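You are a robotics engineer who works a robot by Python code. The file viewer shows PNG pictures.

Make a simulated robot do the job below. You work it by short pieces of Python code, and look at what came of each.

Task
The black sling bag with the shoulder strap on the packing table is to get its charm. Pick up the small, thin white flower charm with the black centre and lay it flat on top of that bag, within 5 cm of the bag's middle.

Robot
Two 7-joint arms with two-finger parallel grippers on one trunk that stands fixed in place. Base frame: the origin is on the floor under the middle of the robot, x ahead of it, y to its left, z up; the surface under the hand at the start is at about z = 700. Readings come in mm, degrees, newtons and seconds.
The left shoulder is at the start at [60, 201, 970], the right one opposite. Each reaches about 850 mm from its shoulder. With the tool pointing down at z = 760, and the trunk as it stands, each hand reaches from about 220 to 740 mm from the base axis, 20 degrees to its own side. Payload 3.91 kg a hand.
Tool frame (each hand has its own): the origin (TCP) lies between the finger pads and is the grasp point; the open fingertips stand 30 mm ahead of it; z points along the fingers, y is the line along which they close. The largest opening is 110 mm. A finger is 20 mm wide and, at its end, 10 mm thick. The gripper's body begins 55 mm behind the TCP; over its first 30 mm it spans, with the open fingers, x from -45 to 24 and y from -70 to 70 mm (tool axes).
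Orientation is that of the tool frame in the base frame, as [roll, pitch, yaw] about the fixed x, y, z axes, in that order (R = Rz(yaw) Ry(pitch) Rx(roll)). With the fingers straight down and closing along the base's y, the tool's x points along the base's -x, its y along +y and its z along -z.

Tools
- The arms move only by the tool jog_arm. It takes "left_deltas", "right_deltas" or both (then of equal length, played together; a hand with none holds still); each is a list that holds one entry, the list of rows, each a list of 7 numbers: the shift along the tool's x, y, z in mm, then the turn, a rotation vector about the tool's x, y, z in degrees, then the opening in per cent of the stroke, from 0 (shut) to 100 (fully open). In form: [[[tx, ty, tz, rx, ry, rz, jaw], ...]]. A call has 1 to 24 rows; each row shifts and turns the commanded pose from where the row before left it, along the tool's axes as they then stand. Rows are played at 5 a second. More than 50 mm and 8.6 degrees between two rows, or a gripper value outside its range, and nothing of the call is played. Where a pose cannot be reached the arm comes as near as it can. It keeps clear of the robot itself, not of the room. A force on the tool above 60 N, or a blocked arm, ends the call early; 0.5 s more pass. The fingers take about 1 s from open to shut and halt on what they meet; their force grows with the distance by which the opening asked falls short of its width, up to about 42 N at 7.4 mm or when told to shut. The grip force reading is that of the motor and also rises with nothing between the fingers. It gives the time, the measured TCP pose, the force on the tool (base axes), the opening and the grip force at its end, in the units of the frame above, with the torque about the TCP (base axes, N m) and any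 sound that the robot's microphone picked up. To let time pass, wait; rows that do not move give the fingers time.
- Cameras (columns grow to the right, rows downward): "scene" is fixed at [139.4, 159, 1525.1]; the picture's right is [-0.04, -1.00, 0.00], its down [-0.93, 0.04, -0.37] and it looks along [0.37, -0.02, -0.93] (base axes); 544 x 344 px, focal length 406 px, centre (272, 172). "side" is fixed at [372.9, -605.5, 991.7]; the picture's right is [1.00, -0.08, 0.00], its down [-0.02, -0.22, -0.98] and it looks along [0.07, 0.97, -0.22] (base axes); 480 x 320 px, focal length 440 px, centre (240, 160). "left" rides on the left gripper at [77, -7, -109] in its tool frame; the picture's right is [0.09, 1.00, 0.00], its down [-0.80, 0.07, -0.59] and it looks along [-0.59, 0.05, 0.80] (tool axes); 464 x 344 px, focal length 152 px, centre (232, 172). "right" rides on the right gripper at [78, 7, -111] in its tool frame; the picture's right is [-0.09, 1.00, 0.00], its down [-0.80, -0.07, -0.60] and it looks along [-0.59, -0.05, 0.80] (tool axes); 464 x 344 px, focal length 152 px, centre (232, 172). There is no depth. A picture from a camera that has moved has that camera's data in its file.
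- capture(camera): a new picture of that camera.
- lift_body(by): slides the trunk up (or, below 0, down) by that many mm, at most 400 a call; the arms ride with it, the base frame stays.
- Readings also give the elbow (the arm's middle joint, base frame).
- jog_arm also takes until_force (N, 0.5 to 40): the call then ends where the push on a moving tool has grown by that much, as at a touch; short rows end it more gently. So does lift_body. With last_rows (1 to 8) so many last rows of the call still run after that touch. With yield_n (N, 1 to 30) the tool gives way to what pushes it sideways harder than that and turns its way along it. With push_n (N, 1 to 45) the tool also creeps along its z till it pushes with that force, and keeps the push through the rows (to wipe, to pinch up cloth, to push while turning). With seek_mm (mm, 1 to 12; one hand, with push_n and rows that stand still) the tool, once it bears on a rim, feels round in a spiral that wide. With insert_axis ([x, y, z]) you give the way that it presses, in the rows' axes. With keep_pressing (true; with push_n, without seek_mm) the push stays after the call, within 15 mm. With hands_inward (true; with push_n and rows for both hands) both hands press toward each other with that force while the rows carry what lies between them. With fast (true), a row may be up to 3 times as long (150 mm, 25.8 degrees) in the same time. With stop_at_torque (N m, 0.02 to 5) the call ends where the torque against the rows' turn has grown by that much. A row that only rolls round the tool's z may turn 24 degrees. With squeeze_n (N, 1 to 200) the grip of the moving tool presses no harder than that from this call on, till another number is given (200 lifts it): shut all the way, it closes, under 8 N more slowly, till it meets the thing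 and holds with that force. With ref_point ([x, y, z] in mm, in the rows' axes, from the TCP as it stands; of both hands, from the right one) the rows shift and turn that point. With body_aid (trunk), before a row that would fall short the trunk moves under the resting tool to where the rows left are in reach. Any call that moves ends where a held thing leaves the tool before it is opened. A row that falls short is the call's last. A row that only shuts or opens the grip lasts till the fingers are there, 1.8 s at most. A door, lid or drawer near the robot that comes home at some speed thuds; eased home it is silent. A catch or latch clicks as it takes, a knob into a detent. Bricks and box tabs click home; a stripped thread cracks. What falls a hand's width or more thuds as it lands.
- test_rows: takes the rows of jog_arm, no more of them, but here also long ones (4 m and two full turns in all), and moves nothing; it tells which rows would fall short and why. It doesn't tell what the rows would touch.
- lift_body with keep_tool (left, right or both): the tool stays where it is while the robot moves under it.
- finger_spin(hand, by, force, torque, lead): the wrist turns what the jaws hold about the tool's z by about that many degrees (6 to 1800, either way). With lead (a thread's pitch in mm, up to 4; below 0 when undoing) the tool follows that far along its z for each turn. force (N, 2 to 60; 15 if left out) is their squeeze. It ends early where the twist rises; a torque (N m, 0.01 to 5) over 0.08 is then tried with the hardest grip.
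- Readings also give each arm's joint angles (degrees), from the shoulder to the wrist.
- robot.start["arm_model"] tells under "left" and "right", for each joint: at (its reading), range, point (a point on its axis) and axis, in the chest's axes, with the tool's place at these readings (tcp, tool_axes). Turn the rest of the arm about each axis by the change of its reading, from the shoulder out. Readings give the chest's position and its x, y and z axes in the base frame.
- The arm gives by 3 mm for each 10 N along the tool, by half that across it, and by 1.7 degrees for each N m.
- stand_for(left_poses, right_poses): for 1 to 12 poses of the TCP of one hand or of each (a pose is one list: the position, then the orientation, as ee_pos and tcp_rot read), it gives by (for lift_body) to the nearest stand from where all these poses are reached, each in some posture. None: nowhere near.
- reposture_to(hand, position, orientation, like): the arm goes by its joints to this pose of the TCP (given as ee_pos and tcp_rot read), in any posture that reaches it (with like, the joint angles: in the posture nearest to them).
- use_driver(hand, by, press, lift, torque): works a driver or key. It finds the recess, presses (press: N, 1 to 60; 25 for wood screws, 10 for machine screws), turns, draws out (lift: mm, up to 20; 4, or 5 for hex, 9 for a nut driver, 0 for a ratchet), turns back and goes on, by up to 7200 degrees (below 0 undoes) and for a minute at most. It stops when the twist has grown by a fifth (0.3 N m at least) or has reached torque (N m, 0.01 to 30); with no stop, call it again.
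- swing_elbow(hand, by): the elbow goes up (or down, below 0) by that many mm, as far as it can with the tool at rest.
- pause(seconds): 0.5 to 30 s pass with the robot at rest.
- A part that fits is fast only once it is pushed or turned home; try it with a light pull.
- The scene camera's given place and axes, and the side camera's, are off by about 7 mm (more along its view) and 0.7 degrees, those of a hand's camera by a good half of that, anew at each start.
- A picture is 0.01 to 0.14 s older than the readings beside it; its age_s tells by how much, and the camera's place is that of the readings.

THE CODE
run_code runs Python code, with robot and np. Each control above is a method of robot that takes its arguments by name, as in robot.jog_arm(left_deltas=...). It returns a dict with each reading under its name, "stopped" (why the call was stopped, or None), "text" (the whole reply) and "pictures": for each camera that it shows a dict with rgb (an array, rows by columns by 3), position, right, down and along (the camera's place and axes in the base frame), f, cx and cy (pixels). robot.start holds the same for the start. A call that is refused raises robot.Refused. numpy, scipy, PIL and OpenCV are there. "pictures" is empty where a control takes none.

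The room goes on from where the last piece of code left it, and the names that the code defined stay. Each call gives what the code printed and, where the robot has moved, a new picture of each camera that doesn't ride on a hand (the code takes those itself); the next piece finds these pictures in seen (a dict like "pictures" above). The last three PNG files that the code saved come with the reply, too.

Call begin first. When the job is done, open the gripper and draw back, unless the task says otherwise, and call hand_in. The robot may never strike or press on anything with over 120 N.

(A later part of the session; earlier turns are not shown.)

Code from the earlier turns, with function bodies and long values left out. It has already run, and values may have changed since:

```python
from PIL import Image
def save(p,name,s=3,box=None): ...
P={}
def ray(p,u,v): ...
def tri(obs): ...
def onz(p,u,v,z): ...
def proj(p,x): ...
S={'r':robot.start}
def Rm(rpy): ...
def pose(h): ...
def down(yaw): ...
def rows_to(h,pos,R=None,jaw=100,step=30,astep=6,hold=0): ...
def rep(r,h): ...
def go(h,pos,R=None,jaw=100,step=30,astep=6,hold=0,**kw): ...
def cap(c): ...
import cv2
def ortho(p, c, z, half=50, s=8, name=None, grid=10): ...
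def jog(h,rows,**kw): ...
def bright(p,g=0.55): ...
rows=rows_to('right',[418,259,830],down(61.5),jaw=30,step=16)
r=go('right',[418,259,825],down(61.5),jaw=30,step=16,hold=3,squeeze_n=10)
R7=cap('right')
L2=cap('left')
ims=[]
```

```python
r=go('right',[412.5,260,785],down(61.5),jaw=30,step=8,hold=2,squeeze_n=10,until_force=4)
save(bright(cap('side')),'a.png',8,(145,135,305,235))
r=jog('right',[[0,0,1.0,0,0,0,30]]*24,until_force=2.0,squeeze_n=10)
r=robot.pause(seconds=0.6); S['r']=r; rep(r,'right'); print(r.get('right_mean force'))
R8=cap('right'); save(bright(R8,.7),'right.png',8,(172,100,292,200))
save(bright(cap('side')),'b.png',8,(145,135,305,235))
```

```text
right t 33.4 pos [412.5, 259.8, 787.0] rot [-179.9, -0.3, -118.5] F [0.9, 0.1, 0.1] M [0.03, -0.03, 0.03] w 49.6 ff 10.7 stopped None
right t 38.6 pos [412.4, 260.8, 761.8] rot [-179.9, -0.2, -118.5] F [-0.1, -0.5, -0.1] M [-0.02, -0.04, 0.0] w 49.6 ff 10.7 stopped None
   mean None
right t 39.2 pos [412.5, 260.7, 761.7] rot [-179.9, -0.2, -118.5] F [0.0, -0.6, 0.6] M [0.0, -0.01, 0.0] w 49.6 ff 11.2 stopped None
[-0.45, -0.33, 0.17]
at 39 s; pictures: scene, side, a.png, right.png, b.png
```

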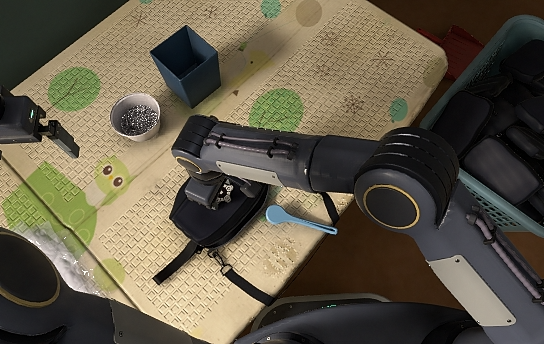

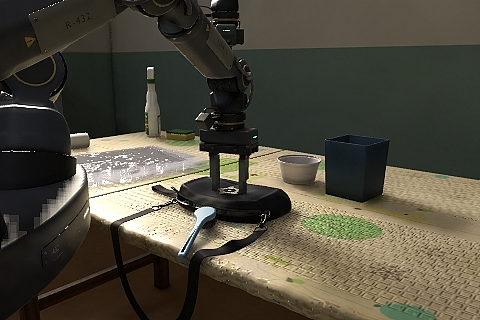

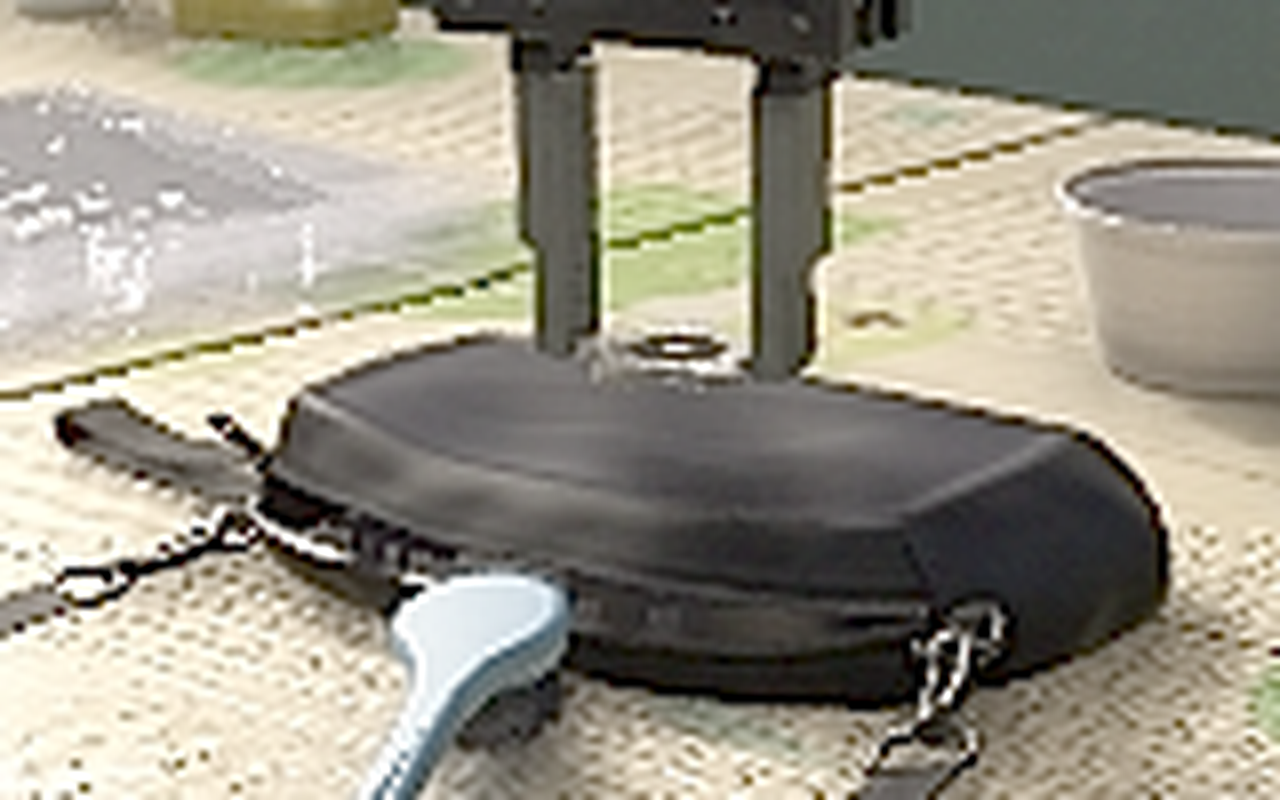

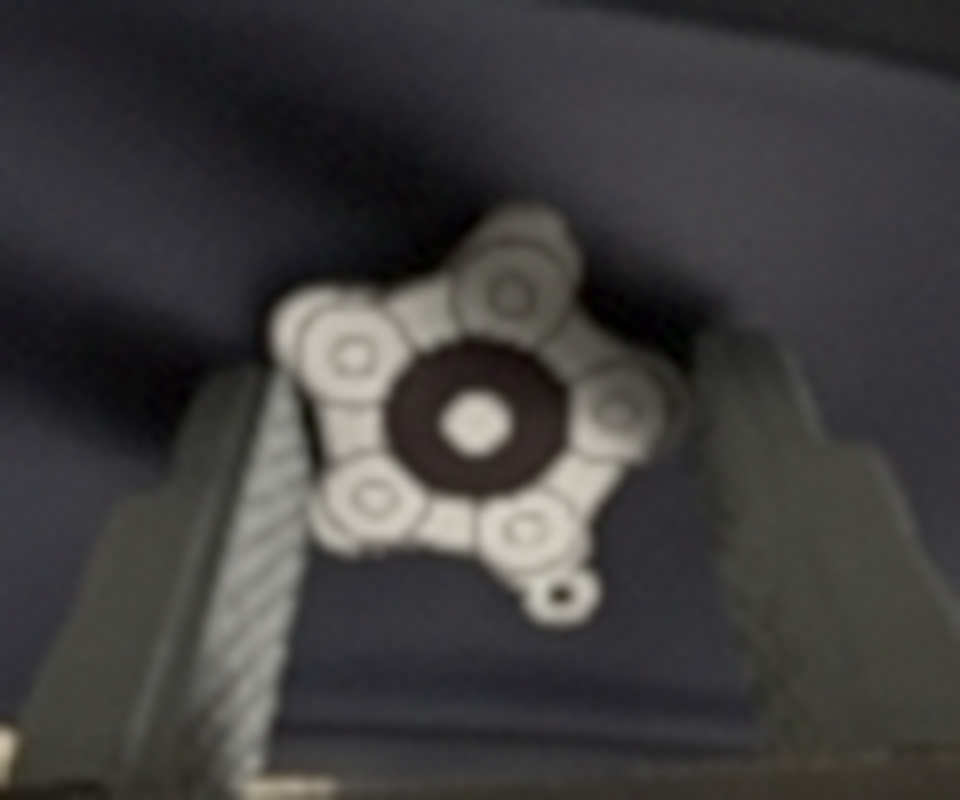

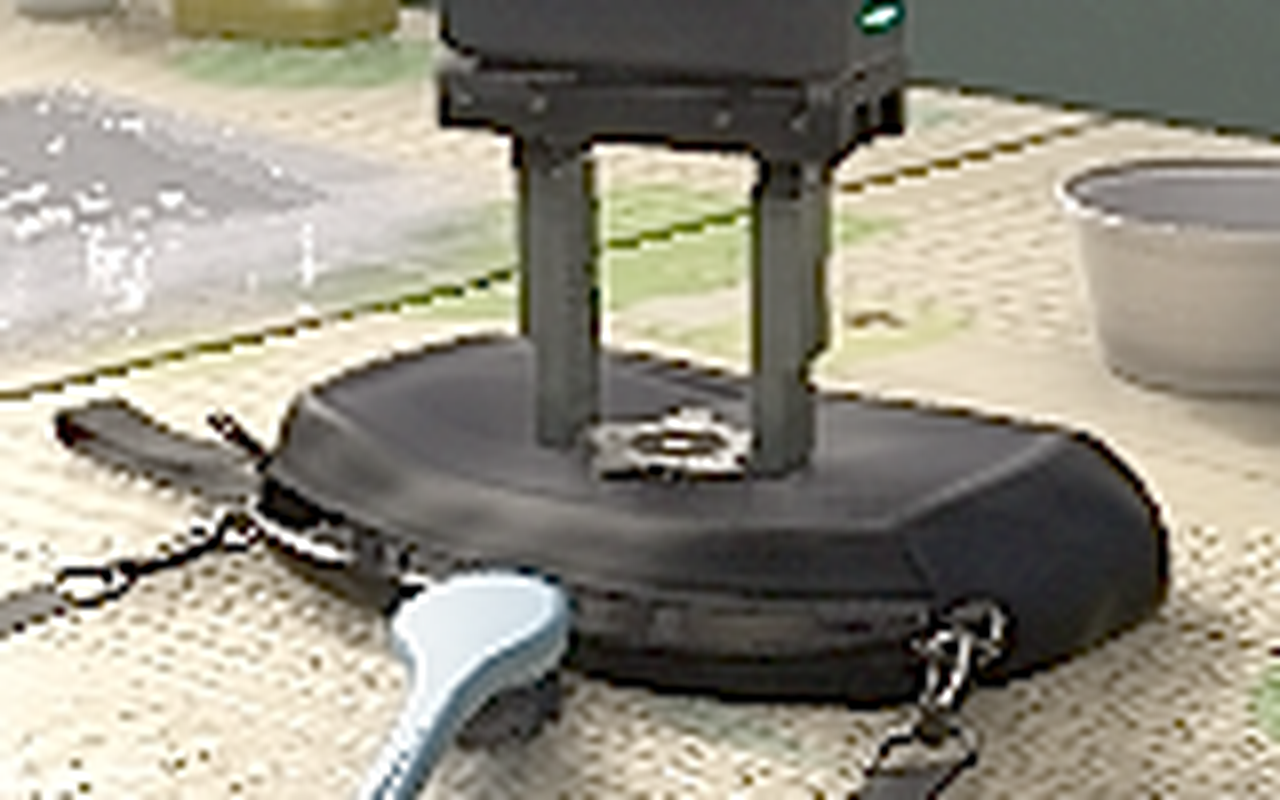

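```python
def avg(c,n=3):
    ps=[cap(c) for _ in range(n)]; q=dict(ps[0]); q['rgb']=np.mean([p['rgb'] for p in ps],0); return q
s1=avg('side'); l1=cap('left')
box=(170,165,300,230)
def crop(p,box,s): 
    im=Image.fromarray(bright(p)['rgb']).crop(box); return np.array(im.resize((im.width*s,im.height*s),Image.BICUBIC))
a=crop(P['side'],box,8); b=crop(s1,box,8)
d=np.clip(128+2*(b.astype(int)-a.astype(int)),0,255).astype('uint8')
Image.fromarray(np.vstack([a,b,d])).save('a.png')
Image.fromarray(np.hstack([crop(L2,(50,10,180,150),6),crop(l1,(50,10,180,150),6)])).save('b.png')
r=robot.pause(seconds=2); S['r']=r; print(r.get('right_mean force'))
```

```text
[-0.07, -0.03, 0.13]
at 41 s; pictures: scene, side, a.png, b.png
```

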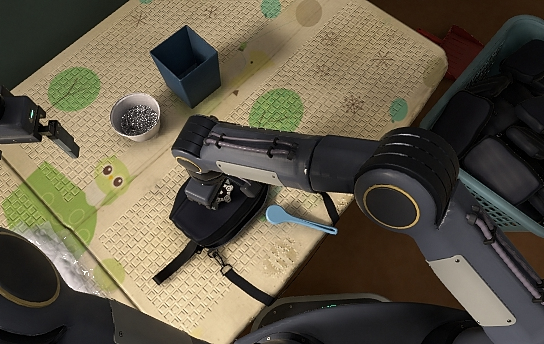

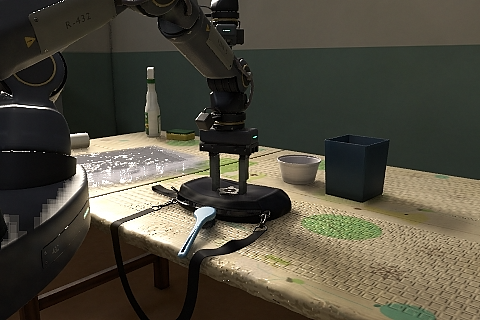

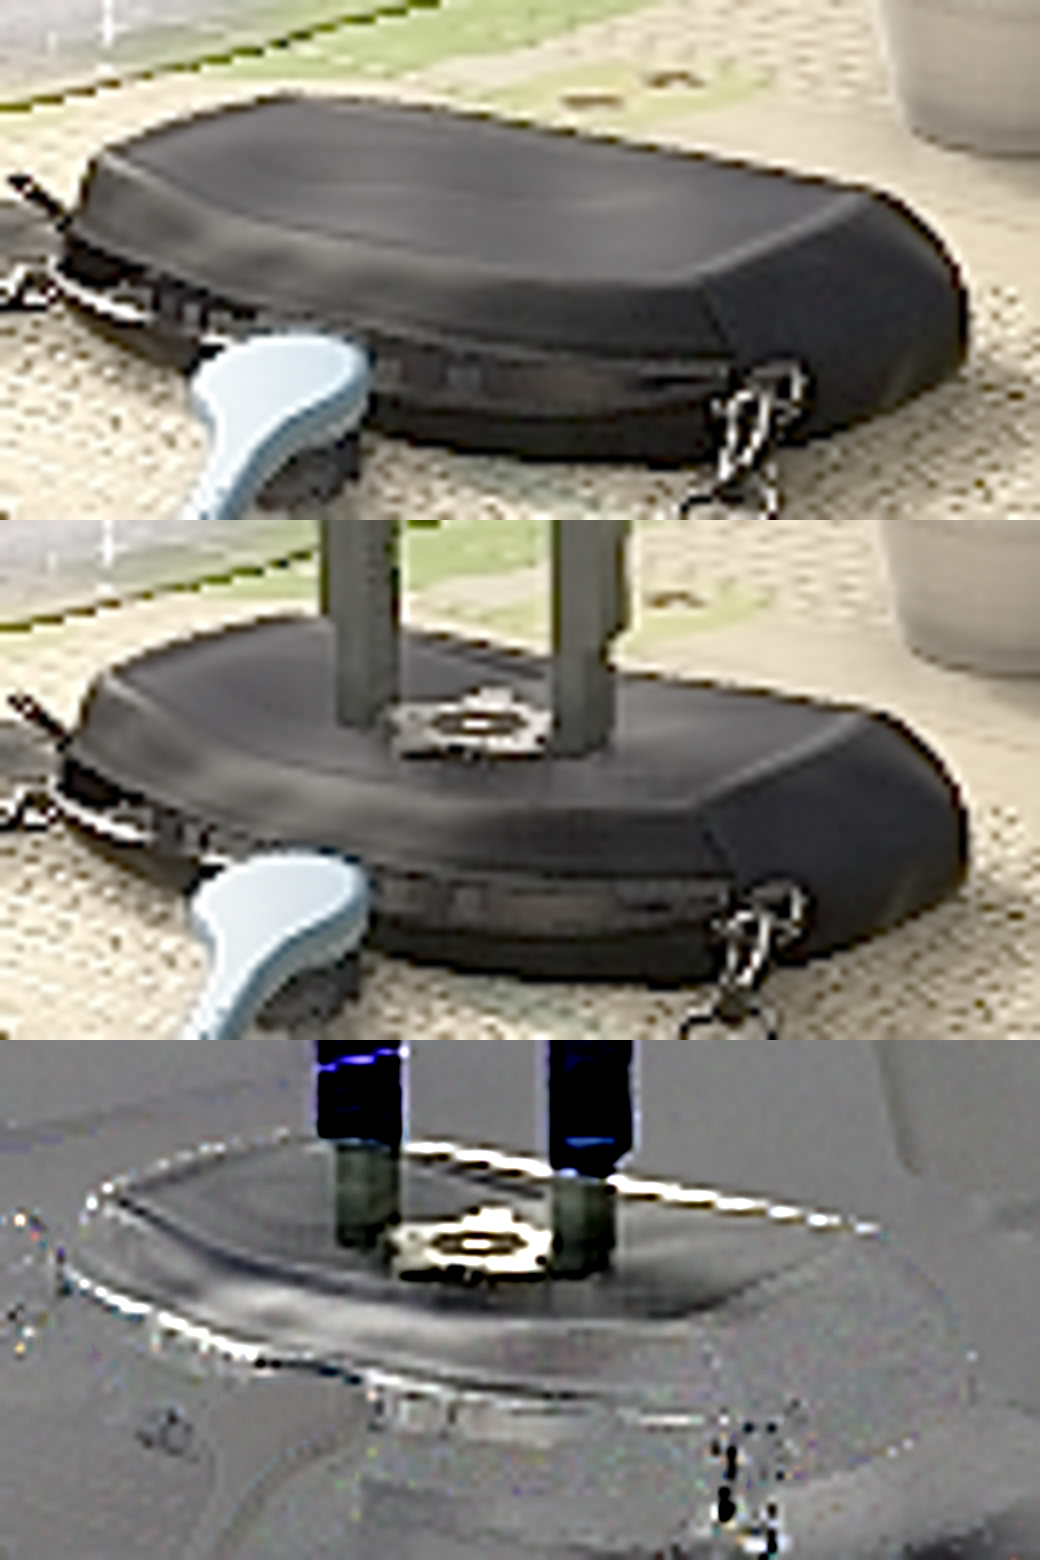

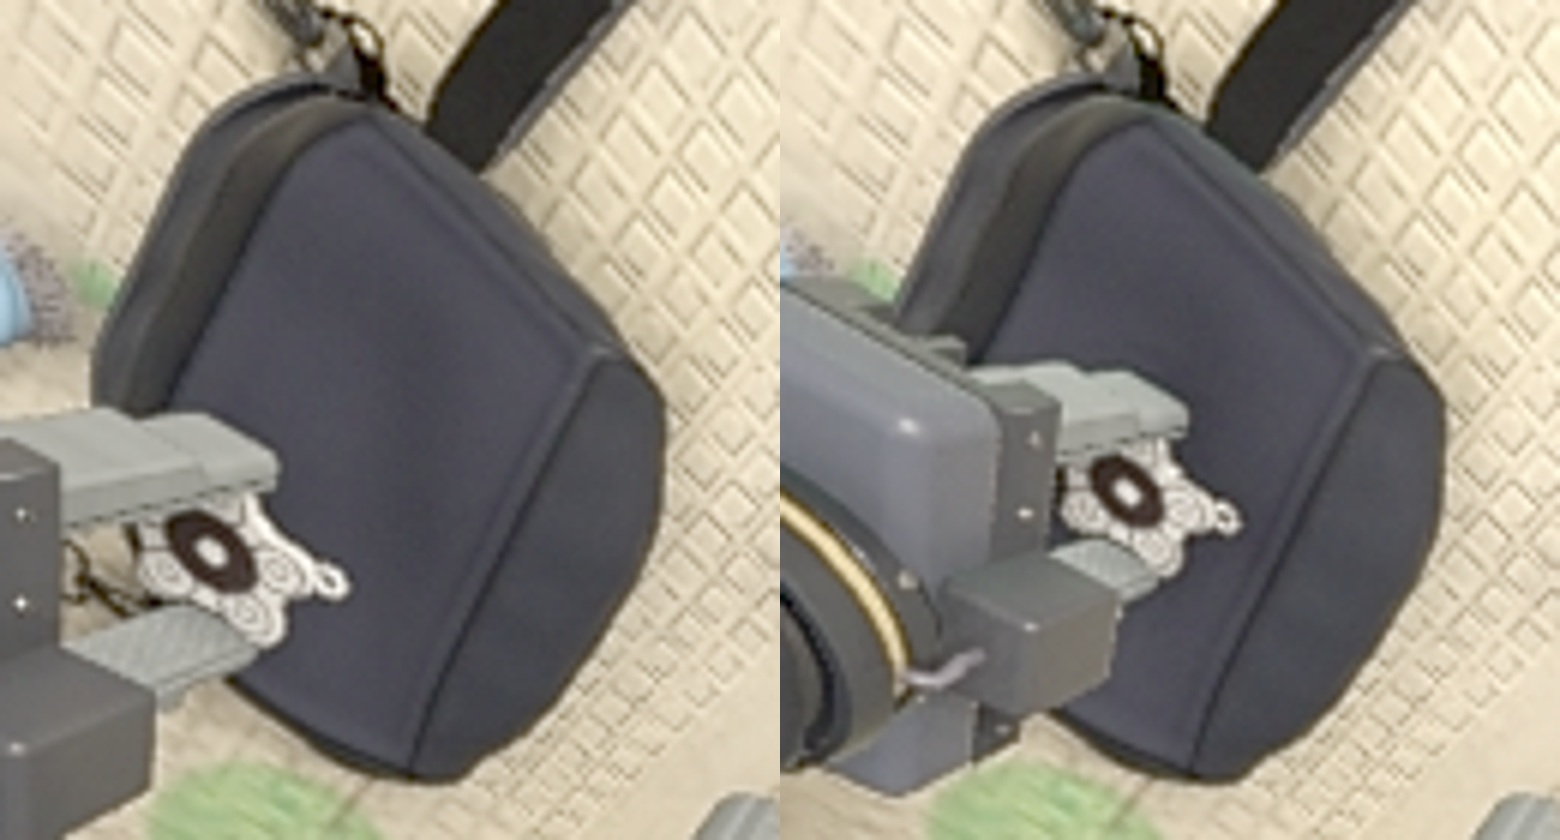

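```python
r=jog('right',[[0,0,-1,0,0,0,30]]*2+[[0,0,0,0,0,0,30]]*2,squeeze_n=10)
r=jog('right',[[0,0,0,0,0,0,j] for j in (40,44,47,50,53,56,58,58,58,58)])
R9=cap('right'); s2=cap('side')
r=jog('right',[[0,0,-d,0,0,0,58] for d in (1,1,1,1,1,1,1,1,2,2,2,3,3,5,5,0,0)])
R10=cap('right'); s3=cap('side')
Image.fromarray(np.vstack([crop(s2,box,8),crop(s3,box,8)])).save('a.png')
Image.fromarray(np.hstack([crop(R9,(172,90,292,200),6),crop(R10,(172,90,292,200),6)])).save('b.png')
```

```text
right t 42.0 pos [412.3, 260.4, 764.1] rot [-179.9, -0.2, -118.5] F [-0.7, -0.4, 0.1] M [-0.04, 0.01, -0.01] w 49.6 ff 10.6 stopped None
   mean [-0.25, 0.11, 0.33]
right t 45.9 pos [413.4, 259.9, 764.1] rot [179.8, 0.0, -118.5] F [-0.6, -0.1, -0.4] M [0.02, -0.02, 0.01] w 63.7 ff 0.0 stopped None
   mean [-0.15, 0.02, -0.02]
right t 49.5 pos [412.5, 258.6, 794.0] rot [179.8, 0.0, -118.5] F [-0.1, 1.1, 0.4] M [0.0, -0.01, -0.04] w 63.7 ff 0.1 stopped None
   mean [0.02, 0.48, 0.09]
at 50 s; pictures: scene, side, a.png, b.png
```

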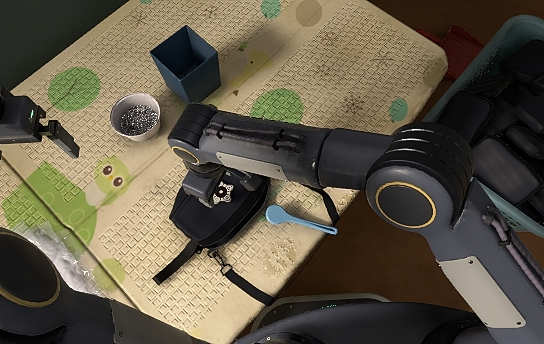

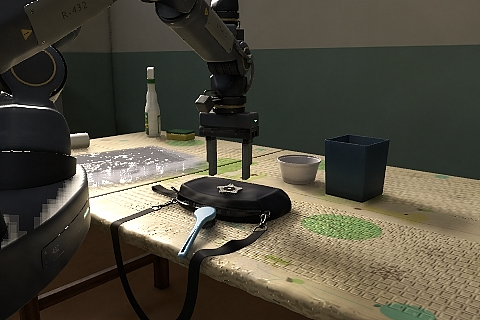

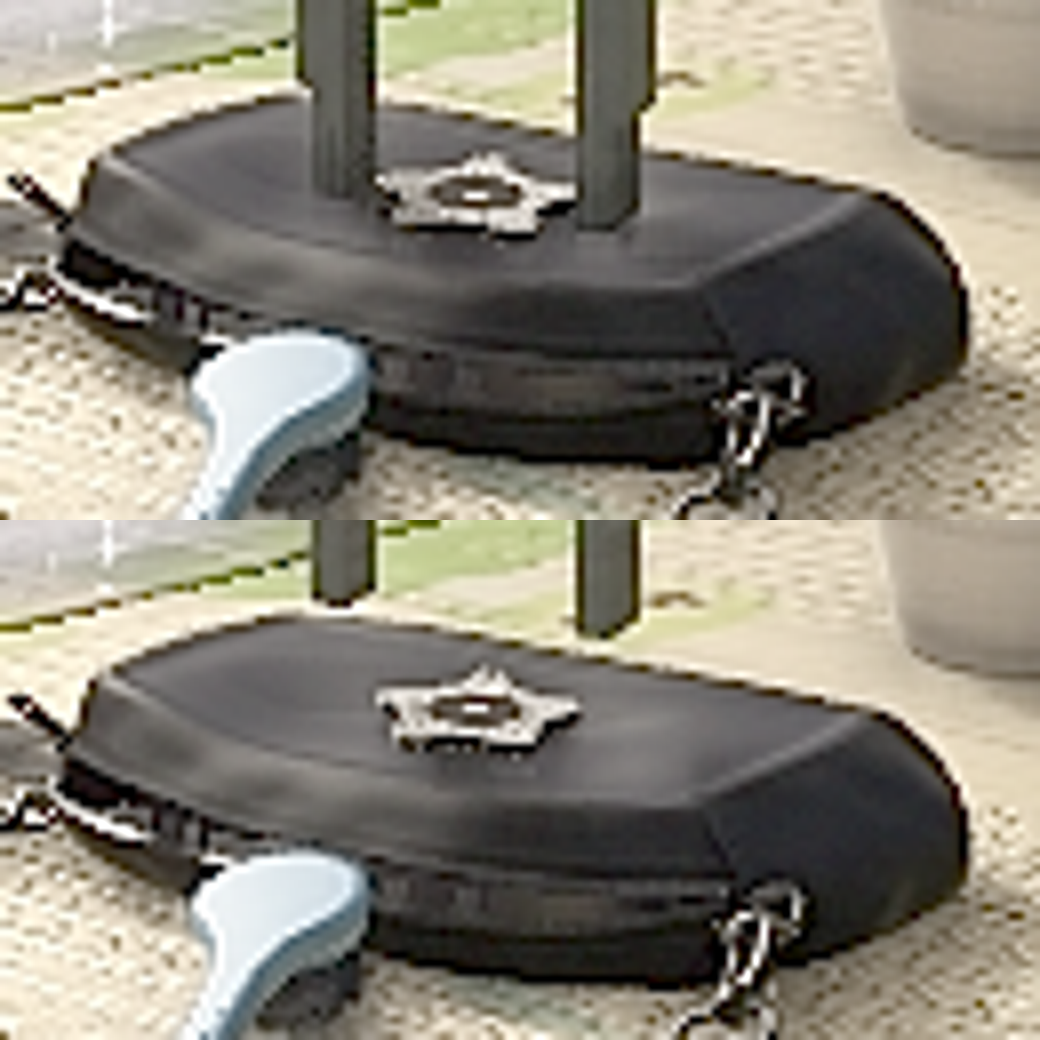

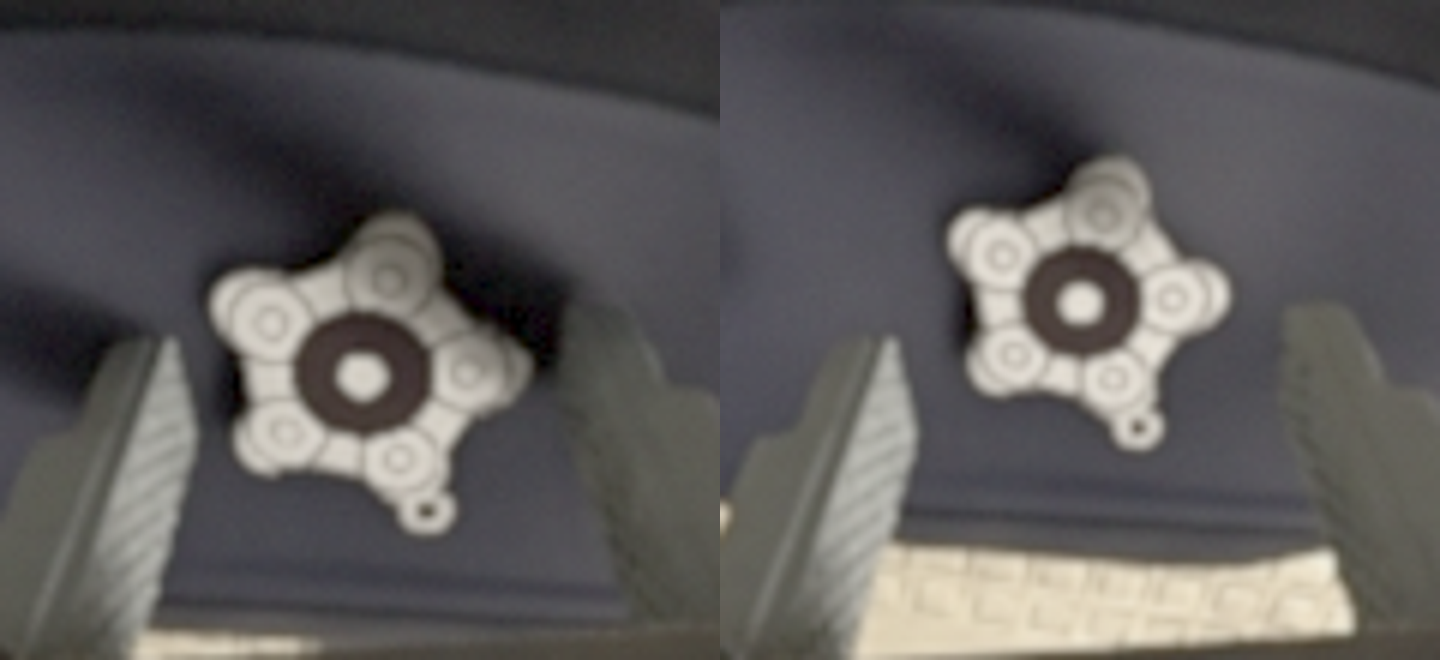

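```python
r=go('right',[415,255,900],down(61.5),jaw=100,step=15,squeeze_n=200)
r=go('right',[505,-110,900],down(0),jaw=100,step=25,hold=2)
r=robot.pause(seconds=3); S['r']=r
sc=cap('scene'); sd=cap('side'); lf=cap('left')
a=ortho(bright(sc,.7),(412,252),735,half=150,s=2.5,grid=20); b=ortho(bright(lf,.7),(412,260),735,half=150,s=2.5,grid=20)
Image.fromarray(np.hstack([a,b])).save('a.png')
Image.fromarray(np.hstack([np.vstack([P['scene']['rgb'],sc['rgb']])]).astype('uint8')).resize((1088,1376),Image.LANCZOS).save('b.png')
save(bright(sd),'c.png',8,(145,165,305,235))
# bag outline centroid vs charm centre in the scene picture
from scipy import ndimage as ni
for nm,p in (('start',P['scene']),('end',sc)):
    g=p['rgb'].astype(float).mean(2); m=np.zeros_like(g,bool); m[135:255,160:275]=g[135:255,160:275]<70
    m=ni.binary_opening(ni.binary_fill_holes(m),iterations=7); cy,cx=ni.center_of_mass(m); print(nm,'bag middle',onz(p,cx+.5,cy+.5,735))
w=(g>110)&ni.binary_erosion(m,iterations=6); w=ni.binary_fill_holes(ni.binary_closing(w,iterations=2)); cy,cx=ni.center_of_mass(w); print('charm',onz(sc,cx+.5,cy+.5,738))
```

```text
right t 51.5 pos [415.3, 257.2, 900.6] rot [-179.9, 0.2, -118.5] F [0.5, 0.4, -0.4] M [-0.05, 0.02, 0.04] w 110.3 ff 0.1 stopped None
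right t 55.2 pos [505.0, -110.4, 901.4] rot [-179.9, 0.0, 179.9] F [-0.2, 1.4, -0.5] M [0.0, -0.01, 0.04] w 110.3 ff 0.1 stopped None
start bag middle [406.3 245.8 735. ]
end bag middle [406.2 245.8 735. ]
charm [414.6 252.9 738. ]
at 58 s; pictures: scene, side, a.png, b.png, c.png
```

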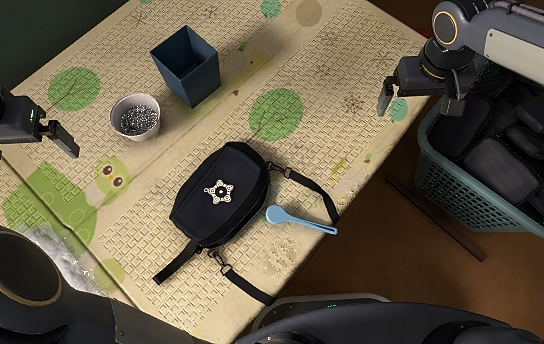

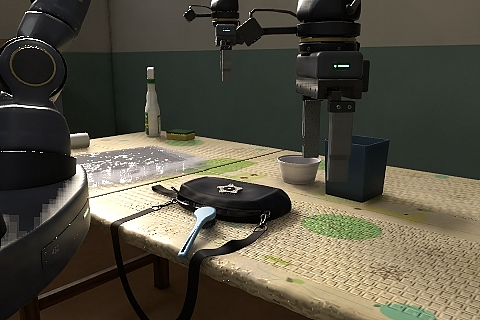

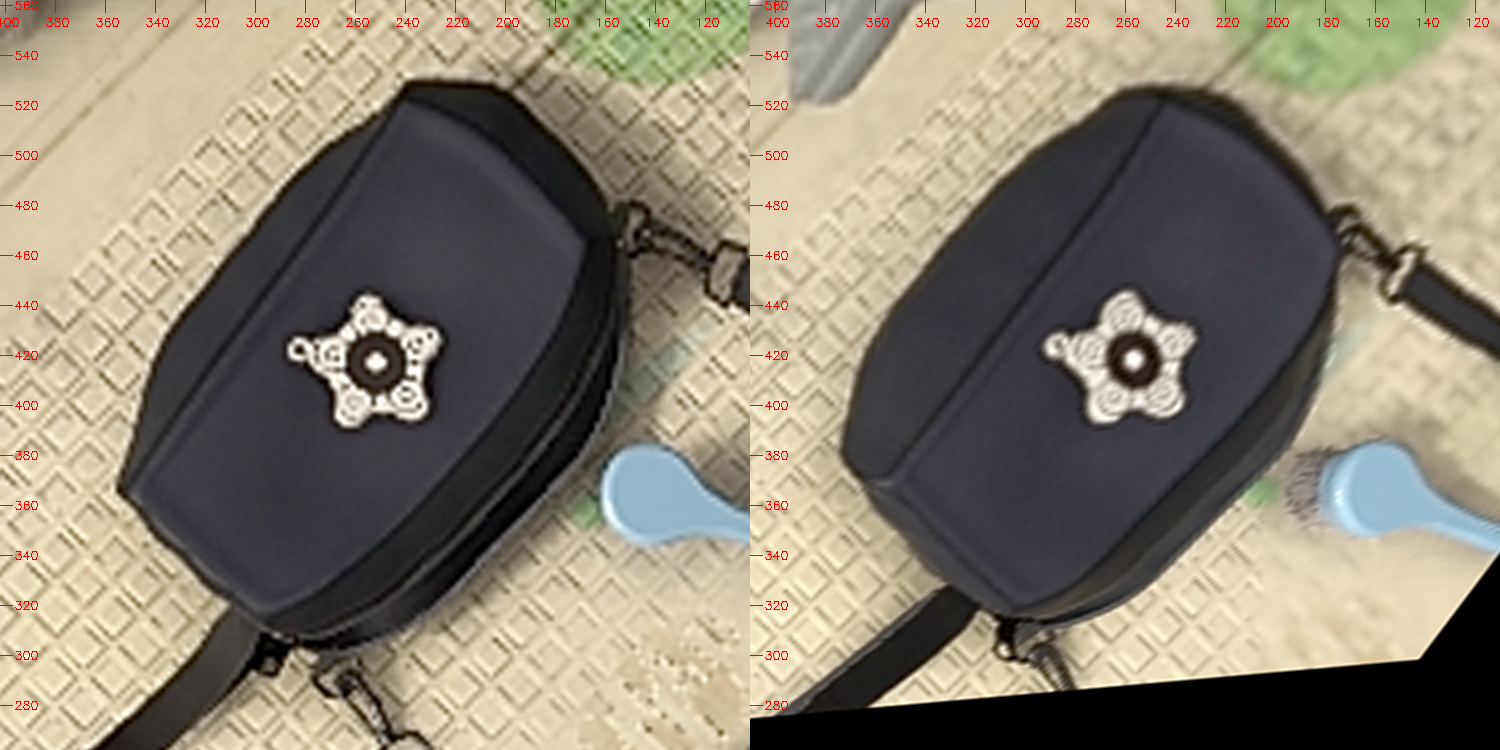

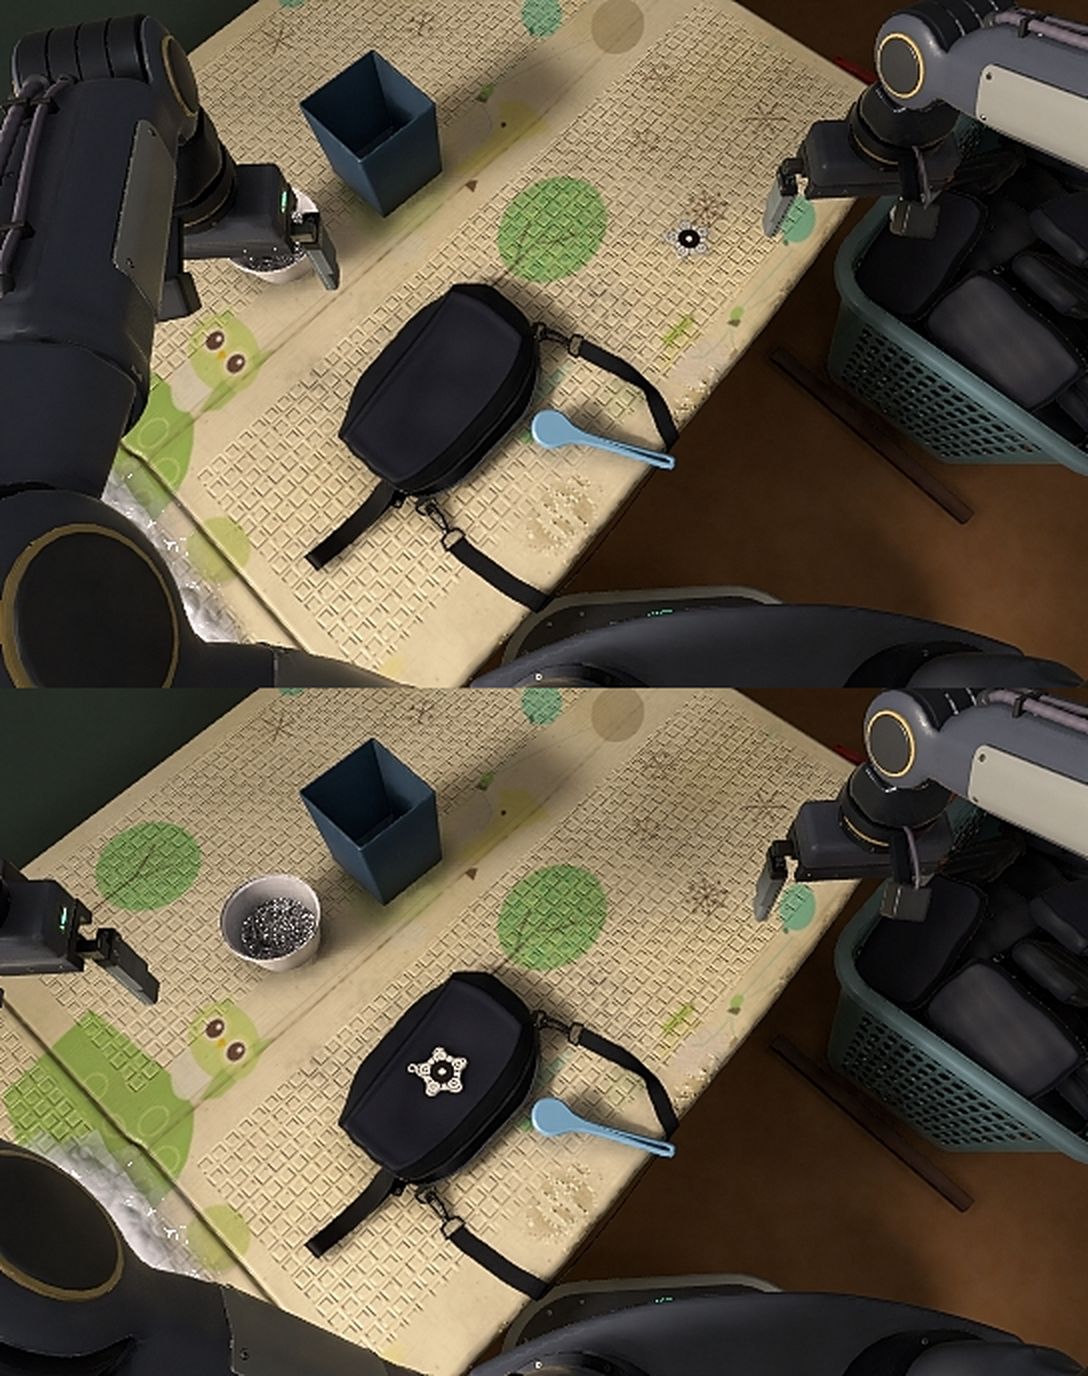

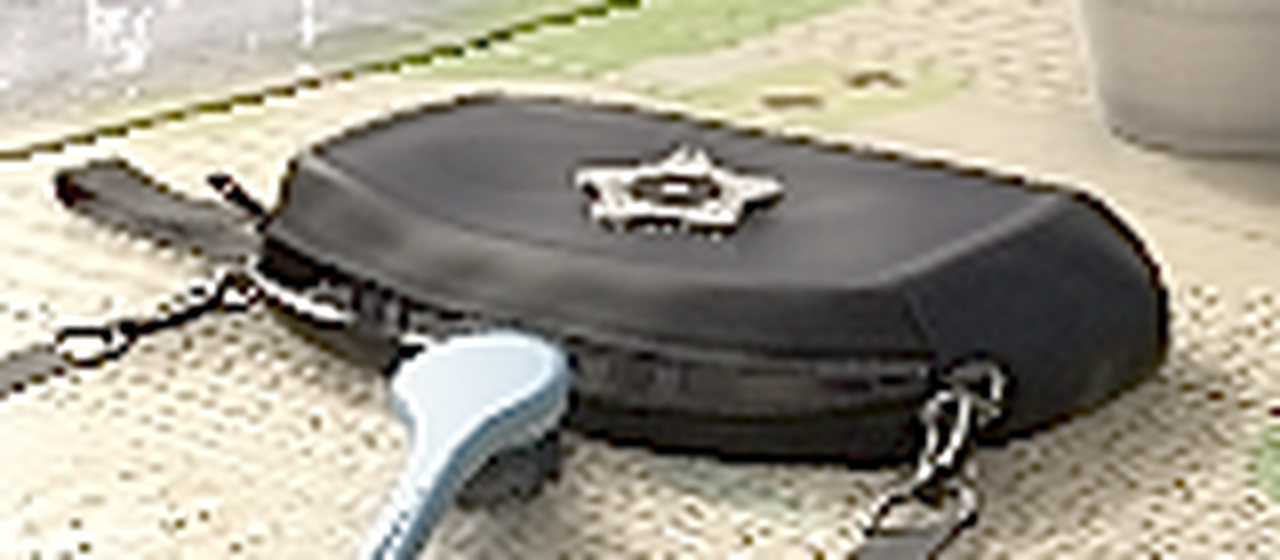

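Request:
hand_in()

```text
Handed in.
```

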